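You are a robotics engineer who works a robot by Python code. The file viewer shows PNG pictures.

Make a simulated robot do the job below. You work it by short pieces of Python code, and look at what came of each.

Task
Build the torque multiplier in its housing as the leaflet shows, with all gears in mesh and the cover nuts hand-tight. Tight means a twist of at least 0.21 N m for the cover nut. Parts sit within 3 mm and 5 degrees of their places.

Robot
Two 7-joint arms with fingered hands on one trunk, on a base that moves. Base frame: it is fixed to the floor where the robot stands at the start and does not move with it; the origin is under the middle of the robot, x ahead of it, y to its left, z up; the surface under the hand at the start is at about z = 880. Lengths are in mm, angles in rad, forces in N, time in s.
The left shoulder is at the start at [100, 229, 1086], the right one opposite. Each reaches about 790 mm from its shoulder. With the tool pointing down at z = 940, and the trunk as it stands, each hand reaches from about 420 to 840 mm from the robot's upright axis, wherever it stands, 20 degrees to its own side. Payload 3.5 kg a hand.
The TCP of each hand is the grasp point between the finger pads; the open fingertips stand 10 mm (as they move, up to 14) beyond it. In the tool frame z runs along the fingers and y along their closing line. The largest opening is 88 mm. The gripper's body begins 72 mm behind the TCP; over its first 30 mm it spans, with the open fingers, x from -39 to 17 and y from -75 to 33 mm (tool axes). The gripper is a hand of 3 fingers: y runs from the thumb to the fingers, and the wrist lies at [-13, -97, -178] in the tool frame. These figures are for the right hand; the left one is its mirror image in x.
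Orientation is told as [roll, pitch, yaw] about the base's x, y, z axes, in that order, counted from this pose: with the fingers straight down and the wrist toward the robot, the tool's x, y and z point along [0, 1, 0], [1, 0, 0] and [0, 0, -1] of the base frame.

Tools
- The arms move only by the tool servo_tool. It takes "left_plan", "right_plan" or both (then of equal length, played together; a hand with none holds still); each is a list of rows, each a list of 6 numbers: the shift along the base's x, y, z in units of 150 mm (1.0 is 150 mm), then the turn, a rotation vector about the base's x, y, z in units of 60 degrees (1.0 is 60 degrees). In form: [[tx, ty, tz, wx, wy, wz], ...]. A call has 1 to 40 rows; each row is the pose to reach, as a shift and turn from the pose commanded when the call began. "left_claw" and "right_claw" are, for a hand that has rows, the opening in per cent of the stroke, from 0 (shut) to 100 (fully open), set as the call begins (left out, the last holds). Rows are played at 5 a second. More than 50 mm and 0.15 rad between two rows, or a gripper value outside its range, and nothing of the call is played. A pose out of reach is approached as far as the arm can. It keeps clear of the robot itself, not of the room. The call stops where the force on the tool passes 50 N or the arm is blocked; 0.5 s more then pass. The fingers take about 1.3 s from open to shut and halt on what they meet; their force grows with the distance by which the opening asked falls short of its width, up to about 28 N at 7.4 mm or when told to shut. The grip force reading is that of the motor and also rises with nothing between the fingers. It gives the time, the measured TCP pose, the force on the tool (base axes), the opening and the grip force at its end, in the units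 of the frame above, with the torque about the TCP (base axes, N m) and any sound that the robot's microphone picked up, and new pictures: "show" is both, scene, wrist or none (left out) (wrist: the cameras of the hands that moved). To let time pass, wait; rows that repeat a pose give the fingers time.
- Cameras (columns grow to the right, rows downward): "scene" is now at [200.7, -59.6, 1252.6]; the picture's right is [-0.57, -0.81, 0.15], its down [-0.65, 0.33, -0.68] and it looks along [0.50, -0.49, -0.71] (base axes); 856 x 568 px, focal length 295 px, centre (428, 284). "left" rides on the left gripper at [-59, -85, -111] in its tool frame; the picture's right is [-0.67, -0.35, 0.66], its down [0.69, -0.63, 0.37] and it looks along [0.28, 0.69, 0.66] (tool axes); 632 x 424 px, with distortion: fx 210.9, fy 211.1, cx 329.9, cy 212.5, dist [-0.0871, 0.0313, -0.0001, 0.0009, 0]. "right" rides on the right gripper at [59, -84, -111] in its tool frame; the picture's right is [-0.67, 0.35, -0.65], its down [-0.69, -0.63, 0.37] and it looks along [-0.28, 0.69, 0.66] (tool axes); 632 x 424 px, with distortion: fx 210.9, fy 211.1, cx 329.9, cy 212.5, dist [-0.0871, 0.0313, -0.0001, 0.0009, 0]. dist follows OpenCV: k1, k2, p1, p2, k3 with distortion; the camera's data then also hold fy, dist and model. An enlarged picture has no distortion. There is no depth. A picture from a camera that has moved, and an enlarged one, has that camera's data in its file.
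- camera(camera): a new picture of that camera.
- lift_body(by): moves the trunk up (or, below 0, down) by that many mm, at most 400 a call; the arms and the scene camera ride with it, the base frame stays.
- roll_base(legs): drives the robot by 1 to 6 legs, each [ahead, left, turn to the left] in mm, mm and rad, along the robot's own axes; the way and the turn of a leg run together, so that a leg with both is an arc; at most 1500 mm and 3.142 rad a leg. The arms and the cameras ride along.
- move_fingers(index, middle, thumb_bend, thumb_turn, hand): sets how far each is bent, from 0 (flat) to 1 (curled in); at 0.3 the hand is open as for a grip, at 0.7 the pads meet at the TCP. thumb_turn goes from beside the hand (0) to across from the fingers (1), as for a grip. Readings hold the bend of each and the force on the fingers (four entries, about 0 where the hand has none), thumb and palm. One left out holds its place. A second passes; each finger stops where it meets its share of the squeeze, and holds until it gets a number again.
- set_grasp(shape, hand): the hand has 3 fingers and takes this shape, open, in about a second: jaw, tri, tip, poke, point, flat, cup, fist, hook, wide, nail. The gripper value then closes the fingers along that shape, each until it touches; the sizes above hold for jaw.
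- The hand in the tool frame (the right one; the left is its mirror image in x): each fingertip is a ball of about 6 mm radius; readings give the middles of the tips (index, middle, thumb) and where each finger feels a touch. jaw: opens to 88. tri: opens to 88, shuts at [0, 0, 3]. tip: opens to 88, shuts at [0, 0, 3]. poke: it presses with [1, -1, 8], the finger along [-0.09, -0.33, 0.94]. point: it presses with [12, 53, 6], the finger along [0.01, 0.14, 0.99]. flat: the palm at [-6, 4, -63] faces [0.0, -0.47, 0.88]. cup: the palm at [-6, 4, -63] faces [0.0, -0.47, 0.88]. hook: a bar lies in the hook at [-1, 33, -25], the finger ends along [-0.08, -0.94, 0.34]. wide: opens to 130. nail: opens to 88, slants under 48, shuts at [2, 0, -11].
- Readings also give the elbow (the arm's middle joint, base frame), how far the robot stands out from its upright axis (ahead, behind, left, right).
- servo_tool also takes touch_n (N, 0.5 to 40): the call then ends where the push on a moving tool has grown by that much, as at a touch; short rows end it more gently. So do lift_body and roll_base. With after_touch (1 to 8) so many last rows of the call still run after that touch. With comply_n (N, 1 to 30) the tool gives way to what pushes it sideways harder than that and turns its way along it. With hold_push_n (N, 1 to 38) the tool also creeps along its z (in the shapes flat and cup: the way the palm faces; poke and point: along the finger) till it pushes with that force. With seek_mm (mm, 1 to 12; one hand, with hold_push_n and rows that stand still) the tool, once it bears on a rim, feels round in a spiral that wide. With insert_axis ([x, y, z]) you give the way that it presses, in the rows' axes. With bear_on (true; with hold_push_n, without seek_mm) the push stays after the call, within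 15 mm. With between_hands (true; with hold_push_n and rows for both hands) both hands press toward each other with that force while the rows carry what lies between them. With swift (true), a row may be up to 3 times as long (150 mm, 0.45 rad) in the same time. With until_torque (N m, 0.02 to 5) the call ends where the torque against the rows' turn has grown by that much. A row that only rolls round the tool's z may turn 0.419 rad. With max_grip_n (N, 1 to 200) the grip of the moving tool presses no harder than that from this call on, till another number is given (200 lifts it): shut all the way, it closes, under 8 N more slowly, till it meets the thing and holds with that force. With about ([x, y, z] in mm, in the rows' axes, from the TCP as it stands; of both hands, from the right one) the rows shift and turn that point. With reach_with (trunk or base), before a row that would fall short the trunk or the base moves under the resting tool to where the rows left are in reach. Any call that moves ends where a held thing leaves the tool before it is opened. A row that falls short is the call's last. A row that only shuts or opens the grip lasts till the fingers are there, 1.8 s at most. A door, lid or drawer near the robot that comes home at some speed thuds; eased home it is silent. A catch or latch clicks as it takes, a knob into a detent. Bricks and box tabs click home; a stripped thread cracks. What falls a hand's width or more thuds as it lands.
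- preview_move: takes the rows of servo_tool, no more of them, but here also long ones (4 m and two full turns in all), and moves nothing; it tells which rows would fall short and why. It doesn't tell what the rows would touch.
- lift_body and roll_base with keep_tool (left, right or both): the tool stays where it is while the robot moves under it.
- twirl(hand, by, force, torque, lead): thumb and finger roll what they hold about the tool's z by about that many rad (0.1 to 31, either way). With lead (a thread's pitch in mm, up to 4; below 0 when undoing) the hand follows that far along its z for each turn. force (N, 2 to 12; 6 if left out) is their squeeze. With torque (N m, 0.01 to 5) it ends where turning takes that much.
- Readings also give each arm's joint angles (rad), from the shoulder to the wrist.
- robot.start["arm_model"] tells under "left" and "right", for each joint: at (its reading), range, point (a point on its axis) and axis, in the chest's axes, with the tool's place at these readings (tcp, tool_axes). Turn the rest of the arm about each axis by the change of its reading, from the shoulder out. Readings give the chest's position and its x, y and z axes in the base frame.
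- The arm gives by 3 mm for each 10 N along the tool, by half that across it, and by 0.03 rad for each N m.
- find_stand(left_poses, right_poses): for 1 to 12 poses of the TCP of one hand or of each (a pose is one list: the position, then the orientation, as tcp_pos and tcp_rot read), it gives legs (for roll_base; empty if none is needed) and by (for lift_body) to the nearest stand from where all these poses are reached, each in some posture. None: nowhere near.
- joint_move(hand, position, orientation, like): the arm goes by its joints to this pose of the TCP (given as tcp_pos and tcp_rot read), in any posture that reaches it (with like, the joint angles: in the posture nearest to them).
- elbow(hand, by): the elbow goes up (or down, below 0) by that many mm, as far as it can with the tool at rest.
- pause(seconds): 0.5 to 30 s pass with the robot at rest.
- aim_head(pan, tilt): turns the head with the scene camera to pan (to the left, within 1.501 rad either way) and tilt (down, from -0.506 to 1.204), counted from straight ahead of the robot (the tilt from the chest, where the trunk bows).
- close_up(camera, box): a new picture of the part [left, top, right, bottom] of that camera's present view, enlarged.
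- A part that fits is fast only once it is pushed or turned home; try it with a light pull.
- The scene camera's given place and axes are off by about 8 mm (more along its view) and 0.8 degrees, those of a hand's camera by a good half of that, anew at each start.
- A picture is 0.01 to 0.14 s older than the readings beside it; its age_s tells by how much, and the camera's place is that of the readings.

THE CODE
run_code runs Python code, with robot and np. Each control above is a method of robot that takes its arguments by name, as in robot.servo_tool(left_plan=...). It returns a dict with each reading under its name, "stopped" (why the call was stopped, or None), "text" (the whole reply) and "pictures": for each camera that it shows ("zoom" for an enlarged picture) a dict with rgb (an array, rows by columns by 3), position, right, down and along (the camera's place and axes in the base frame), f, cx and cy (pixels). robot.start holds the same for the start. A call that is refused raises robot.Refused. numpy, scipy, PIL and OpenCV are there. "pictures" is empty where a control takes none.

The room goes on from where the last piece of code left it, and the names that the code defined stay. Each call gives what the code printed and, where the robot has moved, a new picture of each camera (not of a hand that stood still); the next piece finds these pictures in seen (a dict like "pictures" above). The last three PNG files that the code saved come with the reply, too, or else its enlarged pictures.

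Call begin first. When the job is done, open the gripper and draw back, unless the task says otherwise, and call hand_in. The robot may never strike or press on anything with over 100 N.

Request:
begin()

```text
The code runs in /workdir/runs/start0.
clock: 0.0
left_tcp_pos: [443.6, -46.9, 1256.1]
left_tcp_rot: [0.002, 0.001, 0.0]
left_force: [-0.3, 0.8, -0.5]
left_moment: [0.02, -0.02, 0.0]
left_gripper_width: 87.5
left_gripper_force: 0.0
left_shape: jaw
left_bend: [0.3, 0.3, 0.3, 0.97]
left_finger forces: [0.0, 0.0, 0.1, 0.0, 0.0, 0.0]
left_fingertips: [[-4.4, 48.8, 2.8], [8.9, 50.1, 2.8], [0.5, -49.7, 1.4]]
left_joint angles: [2.817, 0.672, -1.552, 1.311, 2.592, -1.988, 1.876]
left_elbow: [260.6, 225.3, 1341.4]
right_tcp_pos: [354.2, -453.0, 1243.7]
right_tcp_rot: [0.0, 0.002, -0.001]
right_force: [-0.2, 0.1, -0.6]
right_moment: [-0.03, -0.01, -0.01]
right_gripper_width: 87.5
right_gripper_force: 0.1
right_shape: jaw
right_bend: [0.3, 0.3, 0.3, 0.97]
right_finger forces: [0.0, 0.0, 0.0, 0.0, 0.0, 0.0]
right_fingertips: [[5.4, 49.7, 2.3], [-9.2, 50.4, 3.4], [0.0, -49.6, 0.9]]
right_joint angles: [-0.066, 1.915, 1.412, 1.511, 2.866, -2.634, 1.395]
right_elbow: [120.2, -512.6, 1174.2]
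trunk travel left (down, up): [-144.0, 310.0]
robot x, y, heading: [-1.8, -1.1, -0.003]
stands out: [509.0, 235.0, 295.0, 578.0]
chest position: [49.0, -1.6, 1061.3]
chest axes: [[0.9674, 0.0005, -0.2534], [0.0, 1.0, 0.0018], [0.2534, -0.0017, 0.9674]]
head pan, tilt: [-0.632, 0.599]
at 0 s; pictures: scene, right, left
```

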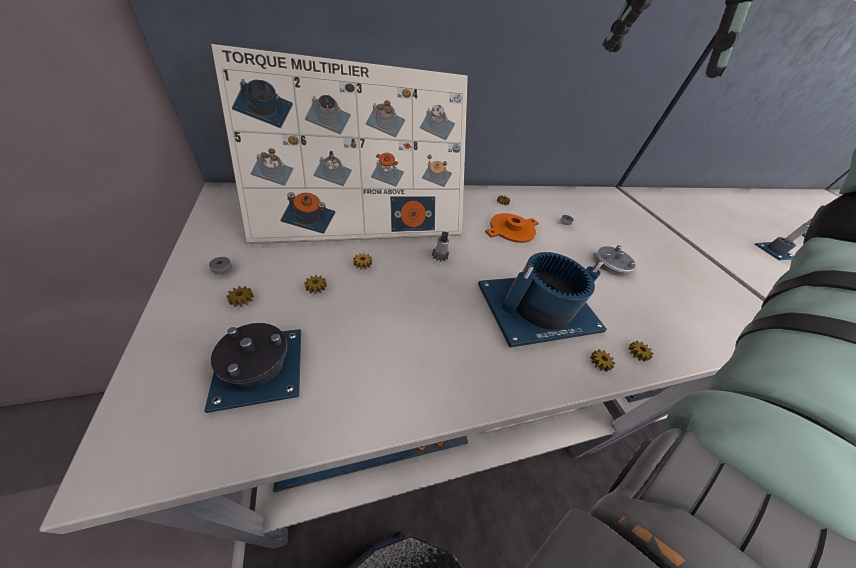

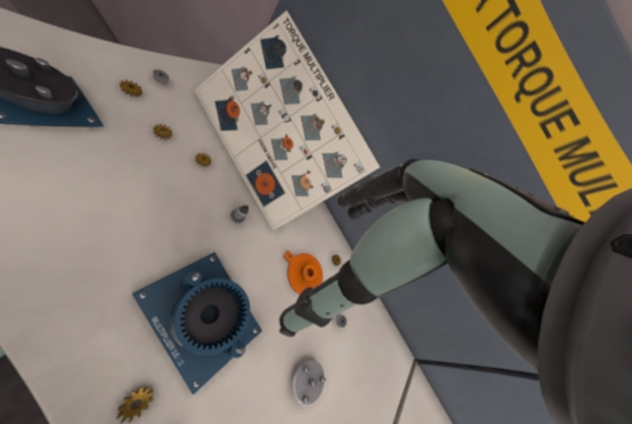

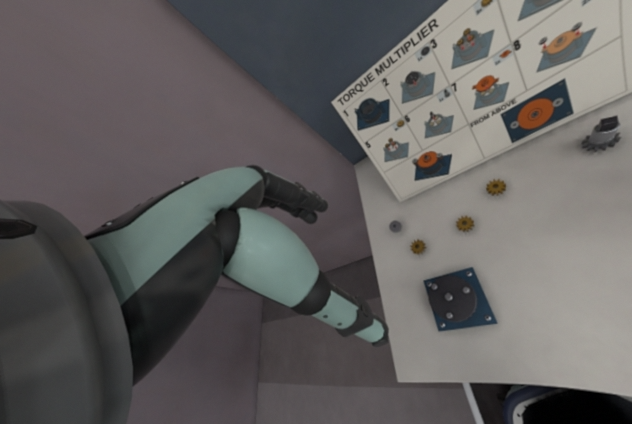

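```python
from PIL import Image
import cv2, time
def save(p,name): Image.fromarray(p['rgb'] if isinstance(p,dict) else p).save(name)
r=robot.close_up(camera='scene',box=[205,35,475,250]); print(r['text']); z=r['pictures']['zoom']; print({k:v for k,v in z.items() if k!='rgb'}, z['rgb'].shape)
save(z,'a.png')
r=robot.close_up(camera='scene',box=[220,65,355,185]); save(r['pictures']['zoom'],'b.png')
r=robot.close_up(camera='scene',box=[345,75,470,195]); save(r['pictures']['zoom'],'c.png')
print(robot.start.keys())
print(robot.start['arm_model'])
```

```text
2.64 times; it has an f, cx and cy of its own
{'position': array([ 200.7,  -59.6, 1252.6]), 'right': array([-0.5713, -0.8072,  0.1482]), 'down': array([-0.6488,  0.3336, -0.6839]), 'along': array([ 0.5027, -0.4869, -0.7143]), 'f': 778.2, 'cx': 660.5, 'cy': 657.8, 'age_s': 0.017} (568, 856, 3)
dict_keys(['stopped', 'text', 'clock', 'left_tcp_pos', 'left_tcp_rot', 'left_force', 'left_moment', 'left_gripper_width', 'left_gripper_force', 'left_shape', 'left_bend', 'left_finger forces', 'left_fingertips', 'left_joint angles', 'left_elbow', 'right_tcp_pos', 'right_tcp_rot', 'right_force', 'right_moment', 'right_gripper_width', 'right_gripper_force', 'right_shape', 'right_bend', 'right_finger forces', 'right_fingertips', 'right_joint angles', 'right_elbow', 'trunk travel left (down, up)', 'robot x, y, heading', 'stands out', 'chest position', 'chest axes', 'head pan, tilt', 'pictures', 'arm_model'])
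{'left': {'at': [2.81749, 0.6723, -1.55125, 1.31161, 2.59112, -1.98723, 1.87588], 'range': [[-1.15192, 2.96706], [-0.40143, 2.56563], [-2.56563, 2.56563], [0.03491, 2.51327], [-2.86234, 2.86234], [-2.86234, 2.86234], [-3.00197, 3.00197]], 'point': [[36.8, 174.9, 0.3], [43.0, 230.9, 37.3], [69.6, 238.8, 123.3], [134.3, 228.7, 325.7], [157.3, 152.8, 379.6], [190.1, -29.5, 438.7], [233.3, -29.6, 404.7]], 'axis': [[0.0004, -0.9558, -0.2939], [-0.9488, -0.0932, 0.3017], [-0.2939, -0.0881, -0.9518], [0.9509, 0.0738, -0.3005], [-0.1688, 0.9376, -0.304], [-0.9037, 0.2606, -0.3398], [-0.7855, 0.0025, 0.6189]], 'slides': [False, False, False, False, False, False, False], 'tcp': [329.1, -42.7, 291.5], 'tool_axes': [[0.0014, 1.0, -0.0022], [0.967, -0.0008, 0.2549], [0.2549, -0.0025, -0.967]]}, 'right': {'at': [-0.0672, 1.91498, 1.41197, 1.51163, 2.86496, -2.63423, 1.39452], 'range': [[-1.15192, 2.96706], [-0.40143, 2.56563], [-2.56563, 2.56563], [0.03491, 2.51327], [-2.86234, 2.86234], [-2.86234, 2.86234], [-3.00197, 3.00197]], 'point': [[36.6, -171.1, 0.9], [35.3, -238.5, 1.1], [35.4, -323.5, 31.7], [42.1, -512.3, 129.6], [62.0, -514.8, 223.4], [105.0, -461.5, 405.3], [148.2, -461.6, 371.3]], 'axis': [[-0.0013, -0.9548, 0.2972], [-0.9979, 0.0204, 0.0612], [0.0016, -0.9408, 0.3389], [-0.9752, 0.0736, 0.2088], [0.2211, 0.2745, 0.9358], [0.9202, -0.1507, 0.3613], [0.786, -0.0017, -0.6183]], 'slides': [False, False, False, False, False, False, False], 'tcp': [244.1, -449.2, 258.2], 'tool_axes': [[-0.0001, 1.0, -0.0028], [0.9668, 0.0008, 0.2556], [0.2556, -0.0027, -0.9668]]}}
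at 0 s; pictures: a.png, b.png, c.png
```

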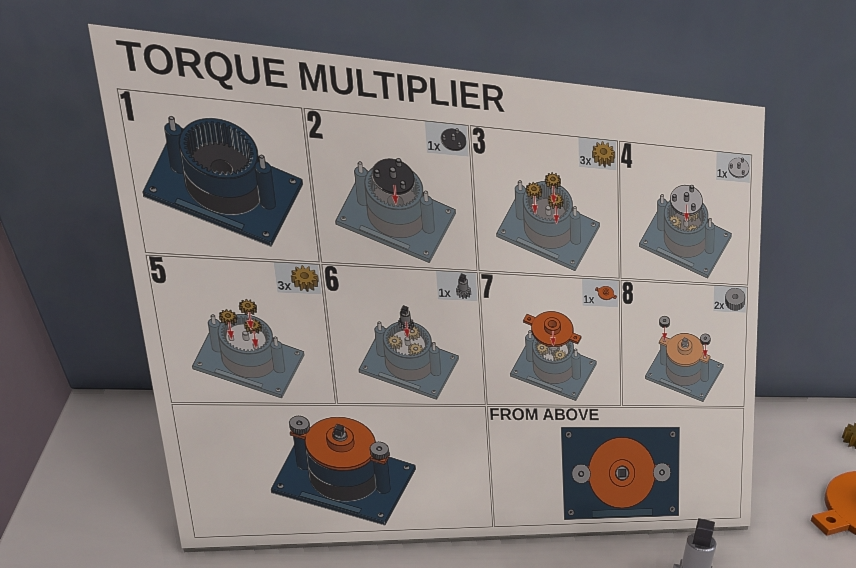

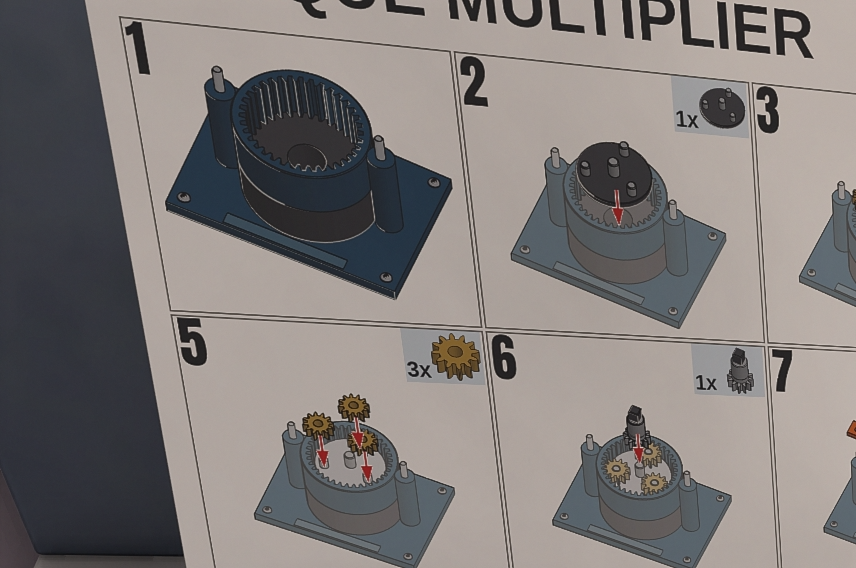

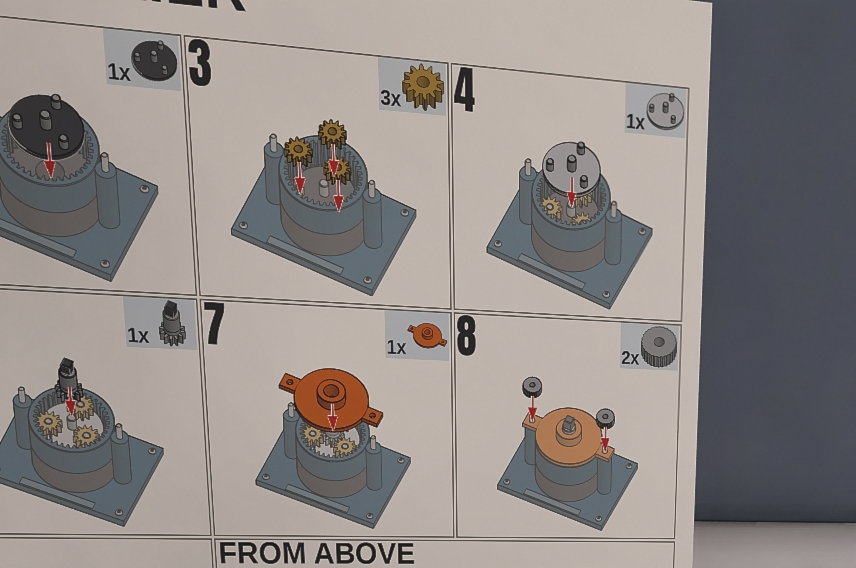

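```python
def zoom(cam,box,name=None):
    r=robot.close_up(camera=cam,box=list(box)); z=r['pictures']['zoom']
    if name: save(z,name)
    return z
Z={}
Z['a']=zoom('scene',[470,225,660,380],'a.png')
Z['b']=zoom('scene',[180,240,390,420],'b.png')
Z['c']=zoom('scene',[420,180,650,290],'c.png')
```

```text
at 0 s; pictures: a.png, b.png, c.png
```

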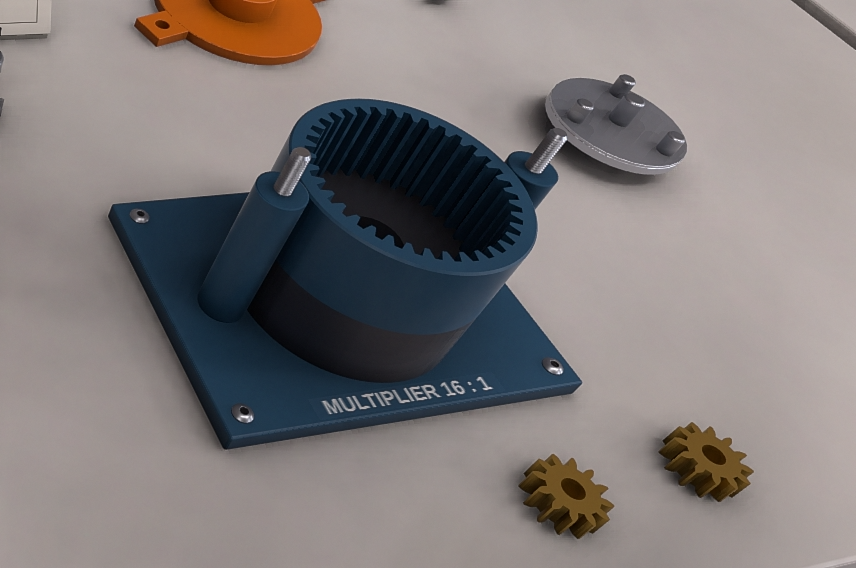

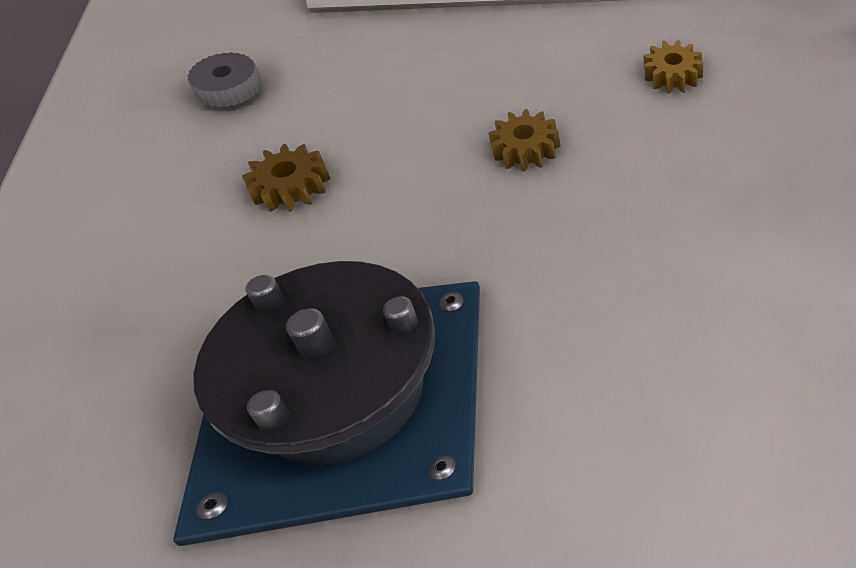

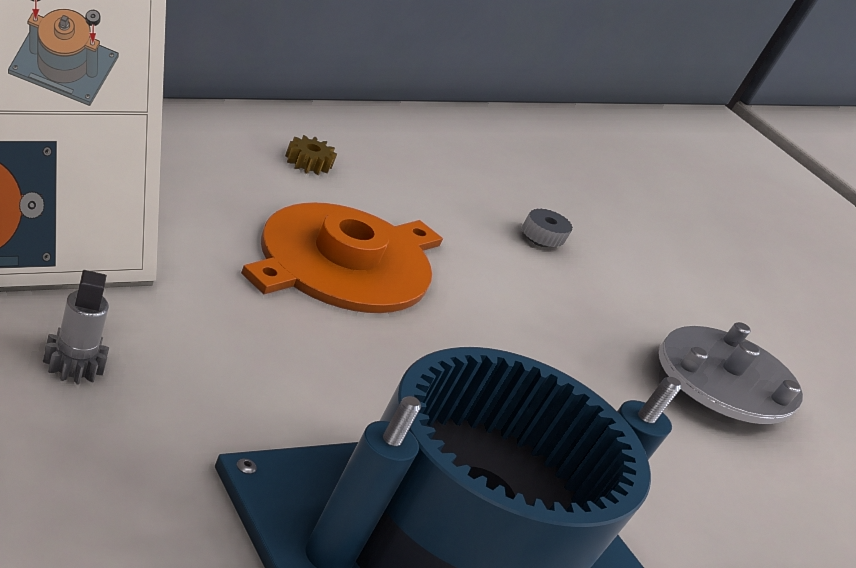

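```python
from scipy.spatial.transform import Rotation as Rot
np.set_printoptions(precision=2,suppress=True,linewidth=170)
def ray(p,u,v):
    if p.get('dist') is not None:
        K=np.array([[p['f'],0,p['cx']],[0,p.get('fy',p['f']),p['cy']],[0,0,1]])
        x,y=cv2.undistortPointsIter(np.array([[[u,v]]],float),K,np.array(p['dist'],float),None,None,(3,100,1e-9))[0,0]
    else:
        x=(u-p['cx'])/p['f']; y=(v-p['cy'])/p['f']
    d=np.array(p['right'])*x+np.array(p['down'])*y+np.array(p['along'])
    return d/np.linalg.norm(d)
def onz(p,u,v,z):
    d=ray(p,u,v); o=np.array(p['position']); return o+d*(z-o[2])/d[2]
def proj(p,P):
    P=np.atleast_2d(np.array(P,float))-np.array(p['position'])
    M=np.array([p['right'],p['down'],p['along']]).T
    c=np.linalg.solve(M,P.T).T
    x=c[:,0]/c[:,2]; y=c[:,1]/c[:,2]
    if p.get('dist') is not None:
        k1,k2,p1,p2,k3=p['dist']; r2=x*x+y*y; f=1+k1*r2+k2*r2**2+k3*r2**3
        x,y=x*f+2*p1*x*y+p2*(r2+2*x*x), y*f+p1*(r2+2*y*y)+2*p2*x*y
    return np.c_[p['cx']+p['f']*x,p['cy']+p.get('fy',p['f'])*y]
def tri(obs):
    A=np.zeros((3,3));b=np.zeros(3)
    for p,u,v in obs:
        d=ray(p,u,v);M=np.eye(3)-np.outer(d,d);A+=M;b+=M@np.array(p['position'])
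    X=np.linalg.solve(A,b)
    return X,[float(np.linalg.norm(np.cross(X-np.array(p['position']),ray(p,u,v)))) for p,u,v in obs]
S0=robot.start['pictures']
for c in S0: print(c,{k:v for k,v in S0[c].items() if k!='rgb'})
s=S0['scene']
for n,(u,v,z) in dict(g1=(240,294,890),g2=(315,282,890),g3=(363,259,890),g4=(503,199,890),g5=(602,358,890),g6=(641,349,890),n1=(220,262,892),n2=(567,218,892),sun=(441,255,885),cover=(512,226,885),car2=(616,259,895),car1=(248,352,920),house=(560,272,950),c1=(479,281,886),c2=(510,345,886),c3=(607,329,886),t1=(41,532,880),t2=(205,183,880),t3=(620,187,880),t4=(700,380,880)).items(): print(n,onz(s,u,v,z))
print('ring top',tri([(s,560,272),(S0['right'],212,313)]))
print('corner',tri([(s,510,345),(S0['right'],134,292)]))
print('g3',tri([(s,363,259),(S0['right'],203,159),(S0['left'],496,186)]))
print('g2',tri([(s,315,282),(S0['right'],162,131),(S0['left'],465,223)]))
print('car1',tri([(s,246,342),(S0['left'],449,297)]))
```

```text
scene {'position': array([ 200.7,  -59.6, 1252.6]), 'right': array([-0.57, -0.81,  0.15]), 'down': array([-0.65,  0.33, -0.68]), 'along': array([ 0.5 , -0.49, -0.71]), 'f': 294.6, 'cx': 428.0, 'cy': 284.0, 'age_s': 0.017}
right {'position': array([ 270.8, -395.7, 1354.9]), 'right': array([ 0.35, -0.67,  0.65]), 'down': array([-0.63, -0.69, -0.37]), 'along': array([ 0.7 , -0.28, -0.66]), 'f': 210.9, 'cx': 329.9, 'cy': 212.5, 'fy': 211.1, 'dist': array([-0.09,  0.03, -0.  ,  0.  ,  0.  ]), 'model': 'radial', 'age_s': 0.034}
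left {'position': array([ 359.9, -105.6, 1367.9]), 'right': array([-0.35, -0.67, -0.66]), 'down': array([-0.63,  0.69, -0.37]), 'along': array([ 0.69,  0.29, -0.66]), 'f': 210.9, 'cx': 329.9, 'cy': 212.5, 'fy': 211.1, 'dist': array([-0.09,  0.03, -0.  ,  0.  ,  0.  ]), 'model': 'radial', 'age_s': 0.035}
g1 [569.04 -42.37 890.  ]
g2 [ 544.25 -144.54  890.  ]
g3 [ 560.59 -237.02  890.  ]
g4 [ 612.63 -656.3   890.  ]
g5 [ 201.75 -459.12  890.  ]
g6 [ 175.11 -536.46  890.  ]
n1 [648.95 -32.31 892.  ]
n2 [ 478.59 -751.56  892.  ]
sun [ 511.43 -378.37  885.  ]
cover [ 520.51 -595.02  885.  ]
car2 [ 323.69 -715.56  895.  ]
car1 [443.23 -30.82 920.  ]
house [ 334.01 -480.37  950.  ]
c1 [ 421.41 -398.43  886.  ]
c2 [ 294.9  -348.73  886.  ]
c3 [ 229.11 -525.65  886.  ]
t1 [378.13 154.8  880.  ]
t2 [929.26 -53.47 880.  ]
t3 [  527.22 -1125.4    880.  ]
t4 [  90.74 -582.64  880.  ]
ring top (array([ 330.01, -471.02,  956.8 ]), [0.9885661927719266, 0.9885661927718478])
corner (array([ 301.24, -361.06,  869.95]), [2.223850318921917, 2.2238503189220222])
g3 (array([ 569.49, -246.9 ,  887.63]), [8.172163838548531, 8.458460460592251, 8.820471374241603])
g2 (array([ 551.14, -151.83,  887.9 ]), [7.099370262048099, 7.590793128843693, 8.007833196101672])
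car1 (array([442.89, -37.71, 938.42]), [4.0143950920421165, 4.014395092042135])
at 0 s; pictures: none, as the robot has not moved
```

```python
r=robot.aim_head(pan=-1.15,tilt=-0.1); print(r['text'])
p=r['pictures']['scene']
print(proj(p,r['right_tcp_pos']))
def zoomat(cam,p,P,half,name=None):
    u,v=proj(p,P)[0]; H,W=p['rgb'].shape[:2]; hh=half*H/W
    u=min(max(u,half),W-half); v=min(max(v,hh),H-hh)
    return zoom(cam,[float(u-half),float(v-hh),float(u+half),float(v+hh)],name)
ims=[]
T=np.array(r['right_tcp_pos'])+[0,0,40]
for sh,op in [('tip',40),('nail',40),('tri',40),('jaw',40)]:
    robot.set_grasp(shape=sh,hand='right')
    r=robot.servo_tool(right_plan=[[0]*6]*5,right_claw=op)
    print(sh,r['right_gripper_width'],r['right_fingertips'],r['right_bend'])
    ims.append(zoomat('scene',p,T,90)['rgb'])
save(np.vstack([np.hstack(ims[:2]),np.hstack(ims[2:])]),'a.png')
```

```text
clock: 1.5
left_tcp_pos: [443.3, -47.0, 1256.1]
left_tcp_rot: [0.002, 0.001, 0.0]
left_force: [-0.9, -0.3, -0.3]
left_moment: [0.02, 0.04, 0.0]
left_gripper_width: 87.5
left_gripper_force: 0.1
left_shape: jaw
left_bend: [0.3, 0.3, 0.3, 0.97]
left_finger forces: [0.0, 0.0, 0.0, 0.0, 0.0, 0.0]
left_fingertips: [[-4.4, 48.8, 2.8], [8.9, 50.1, 2.8], [0.5, -49.7, 1.4]]
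left_joint angles: [2.819, 0.672, -1.552, 1.311, 2.594, -1.99, 1.876]
left_elbow: [260.6, 225.3, 1341.4]
right_tcp_pos: [354.4, -453.2, 1243.7]
right_tcp_rot: [0.001, 0.004, -0.001]
right_force: [-0.1, -0.6, -0.1]
right_moment: [0.02, 0.0, 0.01]
right_gripper_width: 87.5
right_gripper_force: 0.1
right_shape: jaw
right_bend: [0.3, 0.3, 0.3, 0.97]
right_finger forces: [0.1, 0.1, 0.0, 0.0, 0.0, 0.0]
right_fingertips: [[5.4, 49.7, 2.3], [-9.2, 50.4, 3.4], [0.0, -49.6, 0.9]]
right_joint angles: [-0.068, 1.916, 1.412, 1.51, 2.866, -2.634, 1.393]
right_elbow: [121.3, -512.4, 1173.3]
trunk travel left (down, up): [-144.0, 310.0]
robot x, y, heading: [-1.8, -1.1, -0.003]
stands out: [508.0, 235.0, 295.0, 578.0]
chest position: [49.0, -1.6, 1061.3]
chest axes: [[0.9674, 0.0005, -0.2534], [0.0, 1.0, 0.0018], [0.2534, -0.0017, 0.9674]]
head pan, tilt: [-1.15, -0.099]
[[409.83 342.83]]
tip 36.1 [[0.0, 23.6, 3.1], [-6.9, -3.2, -40.0], [0.2, -23.7, 1.9]] [0.54, 0.93, 0.53, 1.0]
nail 34.9 [[1.0, 24.0, -9.7], [-6.9, -3.2, -40.0], [1.3, -23.8, -11.2]] [0.62, 0.93, 0.43, 1.0]
tri 35.6 [[7.5, 23.4, 2.9], [-6.8, 24.0, 3.2], [0.1, -24.2, 1.9]] [0.54, 0.54, 0.54, 1.0]
jaw 35.0 [[5.2, 22.1, 3.6], [-8.8, 23.2, 3.8], [0.0, -23.9, 2.0]] [0.54, 0.54, 0.54, 1.0]
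at 15 s; pictures: scene, right, a.png
```

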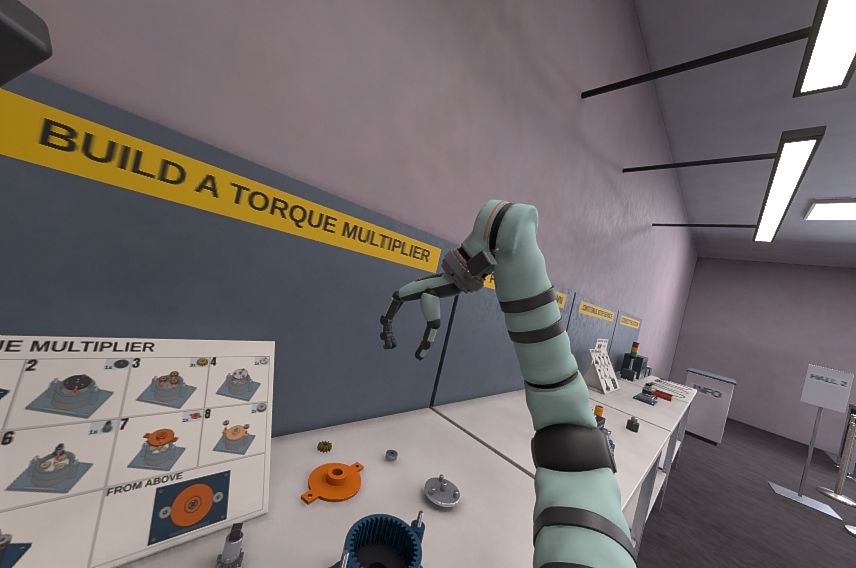

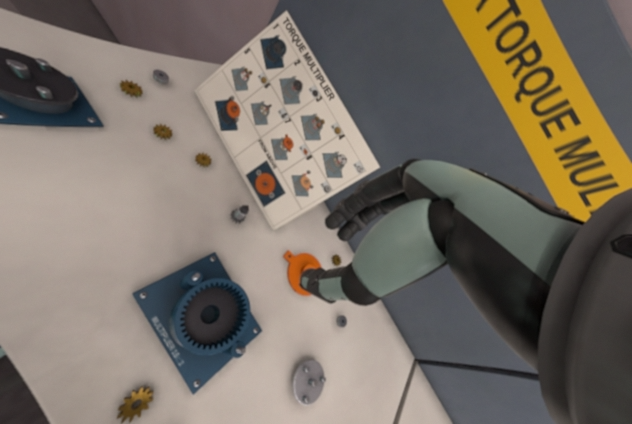

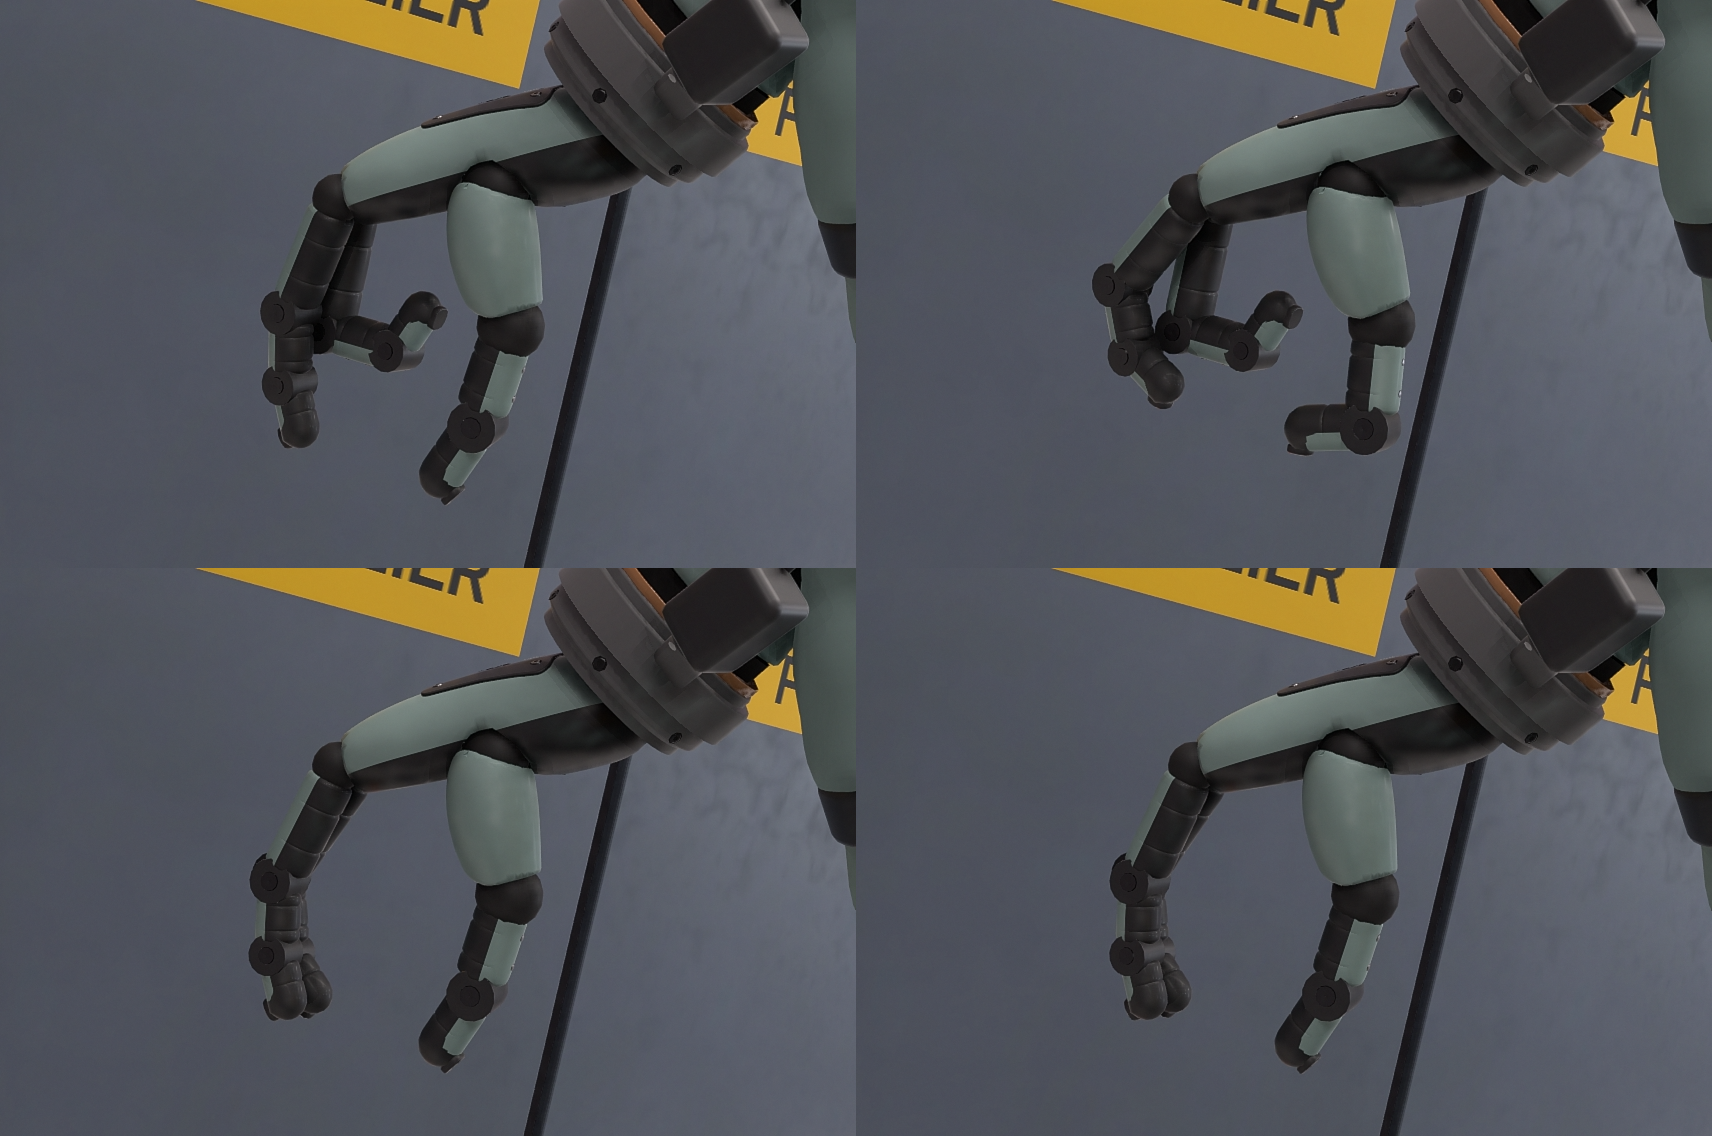

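```python
robot.set_grasp(shape='tip',hand='right')
r=robot.aim_head(pan=-0.37,tilt=1.1)
R0=np.array([[0,1,0],[1,0,0],[0,0,-1.]]).T
def Rof(rpy): return Rot.from_euler('xyz',rpy).as_matrix()@R0
def rpyof(R): return Rot.from_matrix(R@R0.T).as_euler('xyz')
for yaw in np.radians([-180,-150,-120,-90,-60,-30,0,30,60,90,120,150]):
    f=robot.find_stand(right_poses=[[330,-471,940,0,0,float(yaw)]])
    print(round(np.degrees(yaw)),f['text'][:200].replace('\n',' | '))
```

```text
-180 legs: [] | by: 0.0
-150 legs: [] | by: 0.0
-120 legs: [] | by: 0.0
-90 legs: [] | by: 0.0
-60 legs: [] | by: 0.0
-30 legs: [] | by: 0.0
0 legs: [] | by: 0.0
30 legs: [] | by: 0.0
60 legs: [] | by: 0.0
90 legs: [] | by: 0.0
120 legs: [] | by: 0.0
150 legs: [] | by: 0.0
at 18 s; pictures: scene, right
```

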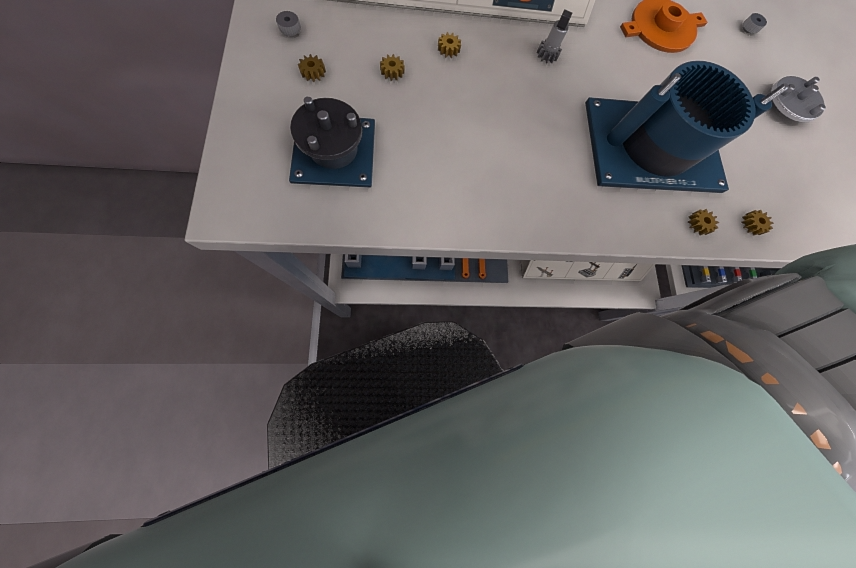

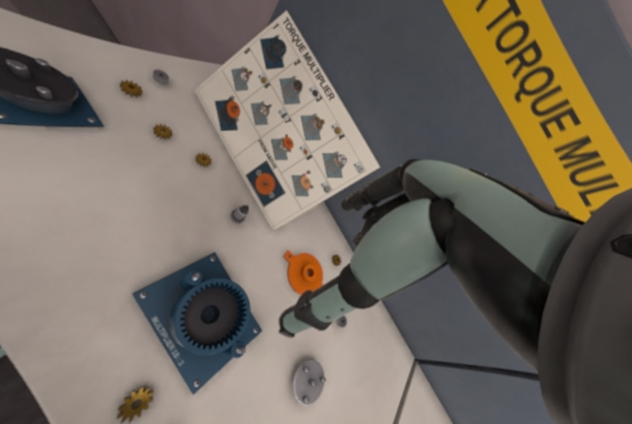

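```python
from scipy.optimize import least_squares
AM=robot.start['arm_model']
def fk_chest(h,q,pts=False):
    m=AM[h]; R=np.eye(3); t=np.zeros(3); P=[]
    for i in range(7):
        a=np.array(m['axis'][i]); a=a/np.linalg.norm(a); p=np.array(m['point'][i])
        P.append(R@p+t)
        Ri=Rot.from_rotvec(a*(q[i]-m['at'][i])).as_matrix()
        t=R@(p-Ri@p)+t; R=R@Ri
    T=R@np.array(m['tcp'])+t; A=R@np.array(m['tool_axes']).T
    return (T,A,np.array(P)) if pts else (T,A)
def chest(r): return np.array(r['chest position']),np.array(r['chest axes']).T
def fk(h,q,ch):
    T,A,P=fk_chest(h,q,True); return ch[0]+ch[1]@T, ch[1]@A, ch[0]+P@ch[1].T
def ik(h,pos,R,ch,q0,w=0.02):
    rg=np.array(AM[h]['range']); mid=rg.mean(1); half=(rg[:,1]-rg[:,0])/2
    def f(q):
        T,A,P=fk(h,q,ch)
        return np.r_[(T-pos)/10,Rot.from_matrix(A@R.T).as_rotvec()*20,w*((q-mid)/half)**3*5]
    s=least_squares(f,np.clip(q0,rg[:,0]+1e-3,rg[:,1]-1e-3),bounds=(rg[:,0],rg[:,1]),max_nfev=60)
    return s.x,np.linalg.norm(s.fun[:6]),np.min(np.minimum(s.x-rg[:,0],rg[:,1]-s.x))
ch=chest(r)
print(fk('right',r['right_joint angles'],ch))
rng=np.random.default_rng(0)
def postures(h,pos,R,ch,n=25):
    rg=np.array(AM[h]['range']); out=[]
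    for i in range(n):
        q,e,m=ik(h,np.array(pos,float),R,ch,rng.uniform(rg[:,0],rg[:,1]),w=0.1)
        if e<0.3 and not any(np.abs(q-o[0]).max()<0.3 for o in out): out.append((q,e,m))
    return out
for yaw in [-60,0,60]:
  print('yaw',yaw)
  for q,e,m in postures('right',[500,-150,960],Rof([0,0,np.radians(yaw)]),ch):
    P=fk('right',q,ch)[2]; print(q,round(e,2),round(m,2),'elbow',P[3],'wrist',P[5])
```

```text
(array([ 350.69, -451.  , 1248.53]), array([[-0.,  1.,  0.],
       [ 1.,  0., -0.],
       [-0.,  0., -1.]]), array([[  84.63, -172.68, 1052.59],
       [  83.41, -240.08, 1052.99],
       [  91.29, -325.1 , 1082.5 ],
       [ 122.67, -513.97, 1175.34],
       [ 165.75, -516.68, 1261.01],
       [ 253.58, -463.8 , 1426.14],
       [ 286.71, -463.76, 1382.28]]))
yaw -60
[ 2.37  0.92 -1.89  1.97 -2.17  1.98 -1.36] 0.01 0.55 elbow [ 344.03 -321.34 1243.95] wrist [ 440.58  -72.45 1137.74]
[ 2.51  0.86 -2.07  1.96  2.26 -1.78  2.97] 0.02 0.03 elbow [ 329.4  -300.63 1272.49] wrist [ 440.7   -72.55 1137.79]
[ 2.05  0.95 -1.5   1.97  2.42 -2.45 -2.91] 0.02 0.09 elbow [ 368.96 -348.02 1176.11] wrist [ 440.43  -72.41 1137.64]
yaw 0
[-0.67  2.57  1.13  2.08 -2.08  1.18 -2.  ] 0.03 0.0 elbow [ 265.54 -397.07 1232.02] wrist [ 403.02 -163.04 1137.78]
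[ 1.84  1.27 -1.29  2.23  1.7  -1.68  1.95] 0.01 0.28 elbow [ 318.92 -437.24 1146.58] wrist [ 403.24 -162.72 1137.77]
[ 2.13  1.29 -1.64  2.24 -2.32  1.46 -2.05] 0.01 0.28 elbow [ 305.96 -426.86 1195.34] wrist [ 403.25 -162.72 1137.8 ]
[ 1.18  0.75 -0.38  2.21  2.64  2.86  2.87] 0.03 0.0 elbow [ 351.37 -376.11  952.1 ] wrist [ 403.24 -162.88 1137.57]
[-0.71  2.56  1.17  2.08  1.7  -1.21  1.79] 0.02 0.01 elbow [ 267.6  -400.36 1226.5 ] wrist [ 403.03 -163.01 1137.77]
yaw 60
[ 1.34  1.25 -0.73  2.01  2.06 -1.41  0.41] 0.0 0.5 elbow [ 302.72 -466.3  1060.86] wrist [ 462.56 -240.26 1137.72]
[ 2.6  -0.31  2.38  2.01  1.13  2.03  0.36] 0.02 0.1 elbow [ 289.68  -18.78 1196.3 ] wrist [ 462.78 -240.49 1137.73]
[ 1.2   1.11 -0.49  2.   -2.08  1.64  2.67] 0.01 0.33 elbow [ 312.57 -452.47 1015.16] wrist [ 462.68 -240.35 1137.74]
[-0.82  2.45  1.15  1.86  2.43 -0.77 -0.12] 0.02 0.12 elbow [ 257.43 -430.54 1204.22] wrist [ 462.24 -240.31 1137.72]
[-0.63  2.51  0.91  1.87 -0.88  0.67  2.5 ] 0.02 0.06 elbow [ 252.61 -413.78 1229.83] wrist [ 462.49 -240.53 1137.71]
at 18 s; pictures: none, as the robot has not moved
```

```python
def brief(r,hs=('right',)):
    s='t=%.0f stopped=%s '%(r['clock'],r['stopped'])
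    for h in hs:
        s+='\n %s pos %s rot %s F %s M %s w %s gf %s'%(h,r[h+'_tcp_pos'],r[h+'_tcp_rot'],r[h+'_force'],r[h+'_moment'],r[h+'_gripper_width'],r[h+'_gripper_force'])
    known=('clock','left_','right_','trunk','robot x','stands','chest','head pan')
    ex=[l for l in r['text'].split('\n') if not l.startswith(known)]
    print(s,*ex)
r=robot.lift_body(by=150); brief(r,('left','right')); print(chest(r),r['trunk travel left (down, up)'])
r=robot.roll_base(legs=[[-28,11,-0.368],[0,-180,0]]); brief(r,('left','right')); print(r['robot x, y, heading'])
r=robot.aim_head(pan=-0.1,tilt=0.75)
print({k:v for k,v in r['pictures']['scene'].items() if k!='rgb'})
```

```text
t=20 stopped=None 
 left pos [445.7, -47.6, 1405.5] rot [0.002, 0.0, 0.0] F [0.1, -0.1, -0.1] M [-0.02, 0.02, 0.02] w 87.5 gf 0.1
 right pos [353.8, -454.0, 1393.7] rot [0.0, 0.004, -0.001] F [0.1, 0.7, -0.3] M [-0.02, 0.02, -0.01] w 82.5 gf 0.1
(array([  -4.8,   -2.1, 1217.6]), array([[ 1.  ,  0.  ,  0.07],
       [ 0.  ,  1.  , -0.  ],
       [-0.07,  0.  ,  1.  ]])) [-294.0, 160.0]
t=23 stopped=None 
 left pos [307.1, -357.0, 1408.0] rot [0.003, -0.003, -0.376] F [0.7, 0.6, -0.5] M [-0.02, 0.01, 0.0] w 87.5 gf 0.1
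 right pos [72.7, -700.6, 1393.0] rot [0.001, 0.0, -0.375] F [-0.2, -0.3, 0.3] M [-0.01, 0.02, 0.0] w 82.5 gf 0.0
[-91.8, -150.5, -0.37]
{'position': array([  16. , -202.1, 1419.9]), 'right': array([-0.46, -0.89,  0.01]), 'down': array([-0.65,  0.33, -0.68]), 'along': array([ 0.6 , -0.31, -0.73]), 'f': 294.6, 'cx': 428.0, 'cy': 284.0, 'age_s': 0.043}
at 25 s; pictures: scene, right, left
```

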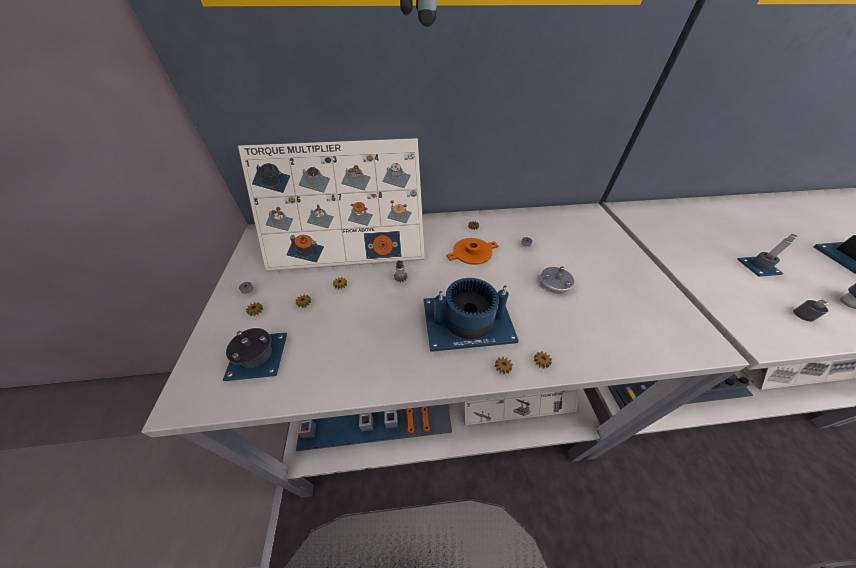

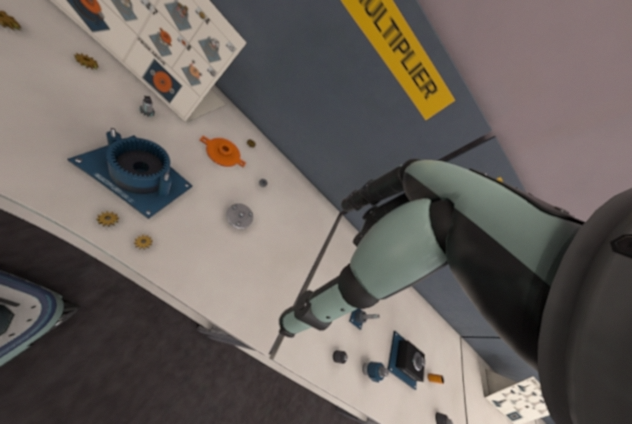

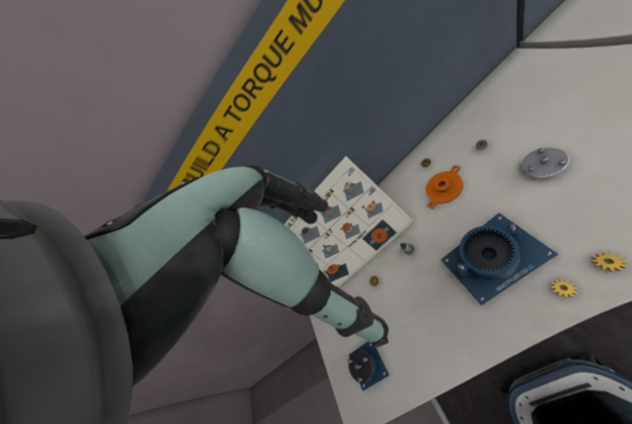

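```python
ch=chest(r); H0=np.array([330,-471,950.])
Rz=lambda a: Rot.from_euler('z',a).as_matrix()
ch_low=(np.array([-91.8,-150.5,0])+Rz(-0.37)@np.array([50.8,0,1061.3]), Rz(-0.37)@np.array(robot.start['chest axes']).T)
for nm,c in [('now',ch),('low',ch_low)]:
  print(nm)
  for q,e,m in postures('right',H0,Rof([0,0,-0.37]),c):
    rngs=[]
    for sg in (-1,1):
        qq=q.copy(); last=0
        for d in range(10,200,10):
            q2,e2,m2=ik('right',H0,Rof([0,0,-0.37+sg*np.radians(d)]),c,qq,w=0.1)
            if e2>0.3 or m2<0.05 or np.abs(q2-qq).max()>0.7: break
            qq=q2; last=d
        rngs.append(sg*last)
    P=fk('right',q,c)[2]; print(q,round(m,2),'elbow',P[3],rngs)
```

```text
now
[ 1.66  0.95 -1.87  1.92 -2.64  1.11 -1.74] 0.22 elbow [  59.9  -617.78 1279.3 ] [-190, 40]
[ 1.01  0.87 -1.02  1.92  1.13 -1.62  1.7 ] 0.6 elbow [  14.68 -632.13 1126.6 ] [-50, 160]
[ 0.67  0.53 -0.52  1.9   2.86  1.95 -3.  ] 0.0 elbow [  -2.54 -564.   1015.52] [-70, 0]
[ 0.52 -0.11 -0.    1.89  2.28  2.05  2.54] 0.3 elbow [  10.9  -394.73  956.13] [-20, 90]
low
[-0.8   2.57  1.24  2.06  1.66 -1.23  1.8 ] 0.0 elbow [  24.08 -623.7  1213.58] [0, 0]
[ 1.81  1.25 -1.29  2.21  1.67 -1.68  1.95] 0.3 elbow [  55.71 -671.98 1138.49] [-50, 120]
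[ 2.38  1.22 -1.98  2.21 -2.23  1.22 -1.89] 0.3 elbow [  44.32 -633.55 1236.37] [-190, 40]
[ 2.12  1.26 -1.67  2.21 -2.34  1.43 -2.03] 0.3 elbow [  48.37 -656.3  1192.62] [-190, 40]
at 25 s; pictures: none, as the robot has not moved
```

```python
L=r  # last readings
def upd(r):
    global L; L=r; return r
def pose(h,r=None):
    r=r or L; return np.array(r[h+'_tcp_pos'],float),Rof(r[h+'_tcp_rot'])
HD=-0.37
def W(a,b,z): return np.array([-91.8,-150.5,0])+Rz(HD)@np.array([a,b,z])
def rows_to(h,pos=None,R=None,step=30,rstep=0.12,hold=0,ease=True):
    p0,Rc=pose(h)
    d=np.zeros(3) if pos is None else np.array(pos,float)-p0
    w=np.zeros(3) if R is None else Rot.from_matrix(R@Rc.T).as_rotvec()
    n=int(max(1,np.ceil(np.linalg.norm(d)/step),np.ceil(np.linalg.norm(w)/rstep)))
    rows=[list(map(float,np.r_[d/150,w/(np.pi/3)]*(i+1)/n)) for i in range(n)]
    return rows+[rows[-1]]*hold
def servo(h,rows,claw=None,**kw):
    a={h+'_plan':rows}
    if claw is not None: a[h+'_claw']=float(claw)
    return upd(robot.servo_tool(**a,**kw))
def move(h,pos=None,R=None,yaw=None,step=30,rstep=0.12,hold=0,claw=None,check=True,**kw):
    if yaw is not None: R=Rof([0,0,yaw])
    rows=rows_to(h,pos,R,step,rstep,hold)
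    assert len(rows)<=40,len(rows)
    r=servo(h,rows,claw,**kw)
    if check and r['stopped']: brief(r,(h,)); raise RuntimeError('stopped: %s'%r['stopped'])
    return r
def preview(h,pos=None,R=None,yaw=None):
    if yaw is not None: R=Rof([0,0,yaw])
    return robot.preview_move(**{h+'_plan':rows_to(h,pos,R)})['text']
def jmove(h,pos,R,like):
    return upd(robot.joint_move(hand=h,position=list(map(float,pos)),orientation=list(map(float,rpyof(R))),like=list(map(float,like))))
r=move('left',W(450,250,1330),yaw=HD); brief(r,('left',)); print(r['left_joint angles'])
r=move('right',W(450,-300,1300),yaw=HD); brief(r); print(r['right_joint angles'])
q,e,m=ik('right',W(450,-200,1150),Rof([0,0,HD]),chest(L),np.array([1.01,0.87,-1.02,1.92,1.13,-1.62,1.7]),w=0.1); print(q,e,m)
r=jmove('right',W(450,-200,1150),Rof([0,0,HD]),q); brief(r); print(r['right_joint angles'],r['right_elbow'],chest(r))
```

```text
t=28 stopped=None 
 left pos [417.3, -75.8, 1331.5] rot [-0.001, -0.003, -0.367] F [-0.3, 0.4, 0.2] M [0.02, 0.0, 0.0] w 87.5 gf 0.0 left joints allow a turn about the tool's z of: [1.222, -1.396]
[2.244, 1.491, -1.471, 1.857, 2.285, -1.778, 1.421]
t=30 stopped=None 
 right pos [219.3, -593.3, 1300.3] rot [-0.001, 0.0, -0.375] F [0.2, 0.8, -0.3] M [-0.06, 0.03, -0.04] w 82.6 gf 0.0 right joints allow a turn about the tool's z of: [1.047, -0.873]
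[-0.176, 2.382, 0.632, 1.737, 2.414, -1.288, 0.946]
[ 1.65  1.39 -1.24  2.21  1.77 -1.59  1.73] 0.008234530454125602 0.3054391993241783
t=33 stopped=None 
 right pos [255.5, -499.6, 1151.2] rot [-0.004, -0.002, -0.37] F [0.8, -0.4, 0.9] M [0.0, -0.02, 0.0] w 82.6 gf 0.0
[1.662, 1.391, -1.23, 2.222, 1.778, -1.611, 1.744] [-55.2, -666.8, 1320.8] (array([ -95.8, -145.3, 1216.7]), array([[ 0.93,  0.37,  0.07],
       [-0.36,  0.93, -0.03],
       [-0.07, -0.  ,  1.  ]]))
at 33 s; pictures: scene, right, left
```

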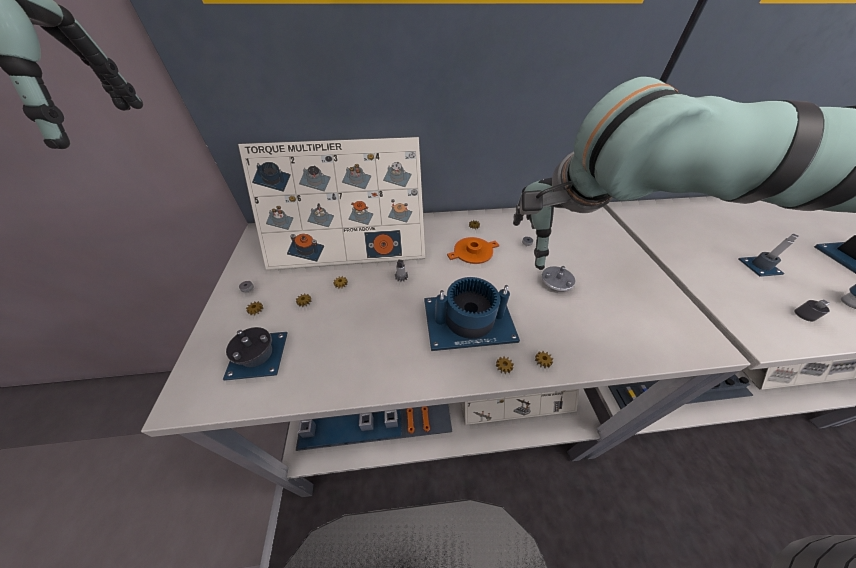

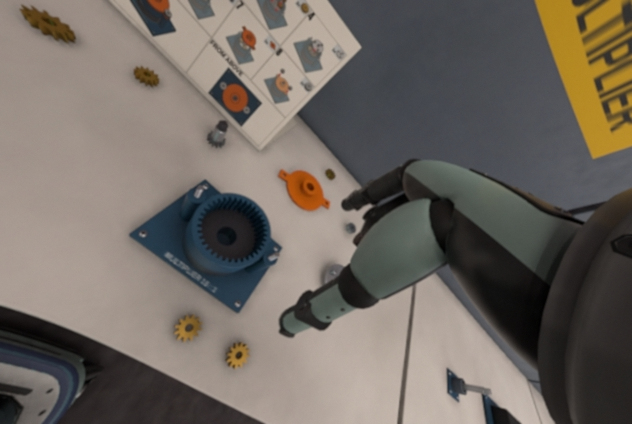

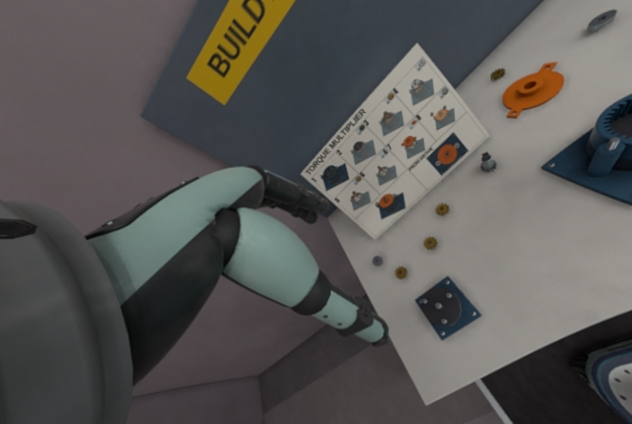

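```python
def cam(c): return robot.camera(camera=c)['pictures'][c]
def zoompts(c,P,name=None,p=None,margin=1.1):
    p=p or cam(c); uv=proj(p,P); H,Wd=p['rgb'].shape[:2]
    lo=uv.min(0);hi=uv.max(0);ce=(lo+hi)/2
    half=max((hi[0]-lo[0])/2,(hi[1]-lo[1])/2*Wd/H)*margin; half=min(max(half,Wd/12),Wd/2); hh=half*H/Wd
    u=min(max(ce[0],half),Wd-half); v=min(max(ce[1],hh),H-hh)
    z=zoom(c,[float(u-half),float(v-hh),float(u+half),float(v+hh)],name); z['cam']=c
    return z
def box3(C,r,dz=0): return np.array([[C[0]+a*r,C[1]+b*r,C[2]+c*dz] for a,b in [(1,0),(-1,0),(0,1),(0,-1),(.7,.7),(-.7,.7),(.7,-.7),(-.7,-.7)] for c in (-1,1)])
def tile(ims,name,nc=2):
    ims=[i['rgb'] if isinstance(i,dict) else i for i in ims]
    h=max(i.shape[0] for i in ims);w=max(i.shape[1] for i in ims)
    ims=[np.pad(i,((0,h-i.shape[0]),(0,w-i.shape[1]),(0,0))) for i in ims]
    while len(ims)%nc: ims.append(np.zeros_like(ims[0]))
    save(np.vstack([np.hstack(ims[i:i+nc]) for i in range(0,len(ims),nc)]),name)
robot.set_grasp(shape='fist',hand='right')
CV=[]
Hc=np.array([330,-471,900.])
def campose(yaw,off,z):
    # TCP so that the right camera stands at Hc+off (xy, hand's frame)
    R=Rof([0,0,yaw]); c=Hc+Rz(yaw)@np.array([off[0],off[1],0]); t=c-R@np.array([59,-84,-111.]); t[2]=z; return t,R
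for dy,off,z in [(0,(-60,-20),1050),(0,(-130,-60),1010),(-35,(-20,0),1030),(40,(-100,-30),1030),(80,(-30,-20),1060),(120,(-110,-40),1020)]:
    t,R=campose(HD+np.radians(dy),off,z)
    r=move('right',t,R,hold=3); print(r['right_tcp_pos'],r['right_joint angles'])
    zz=zoompts('right',box3(Hc,100,20),margin=1.0); zz['r']=r; CV.append(zz)
tile(CV,'a.png')
```

```text
[323.4, -554.6, 1049.3] [1.393, 1.248, -1.265, 1.93, 1.442, -1.339, 1.51]
[245.6, -564.7, 1010.5] [1.23, 1.456, -1.272, 2.197, 1.264, -1.25, 1.602]
[313.5, -554.6, 1029.6] [1.485, 1.105, -1.389, 1.913, 1.564, -1.836, 2.367]
[345.5, -561.8, 1029.3] [1.236, 1.201, -1.129, 1.653, 1.819, -1.004, 0.279]
[423.9, -466.2, 1060.5] [1.412, 0.717, -1.021, 1.052, 2.309, -1.48, -0.428]
[431.9, -476.1, 1032.7] [1.555, 0.349, -0.932, 0.227, 2.543, -2.026, -0.997]
at 46 s; pictures: scene, right, a.png
```

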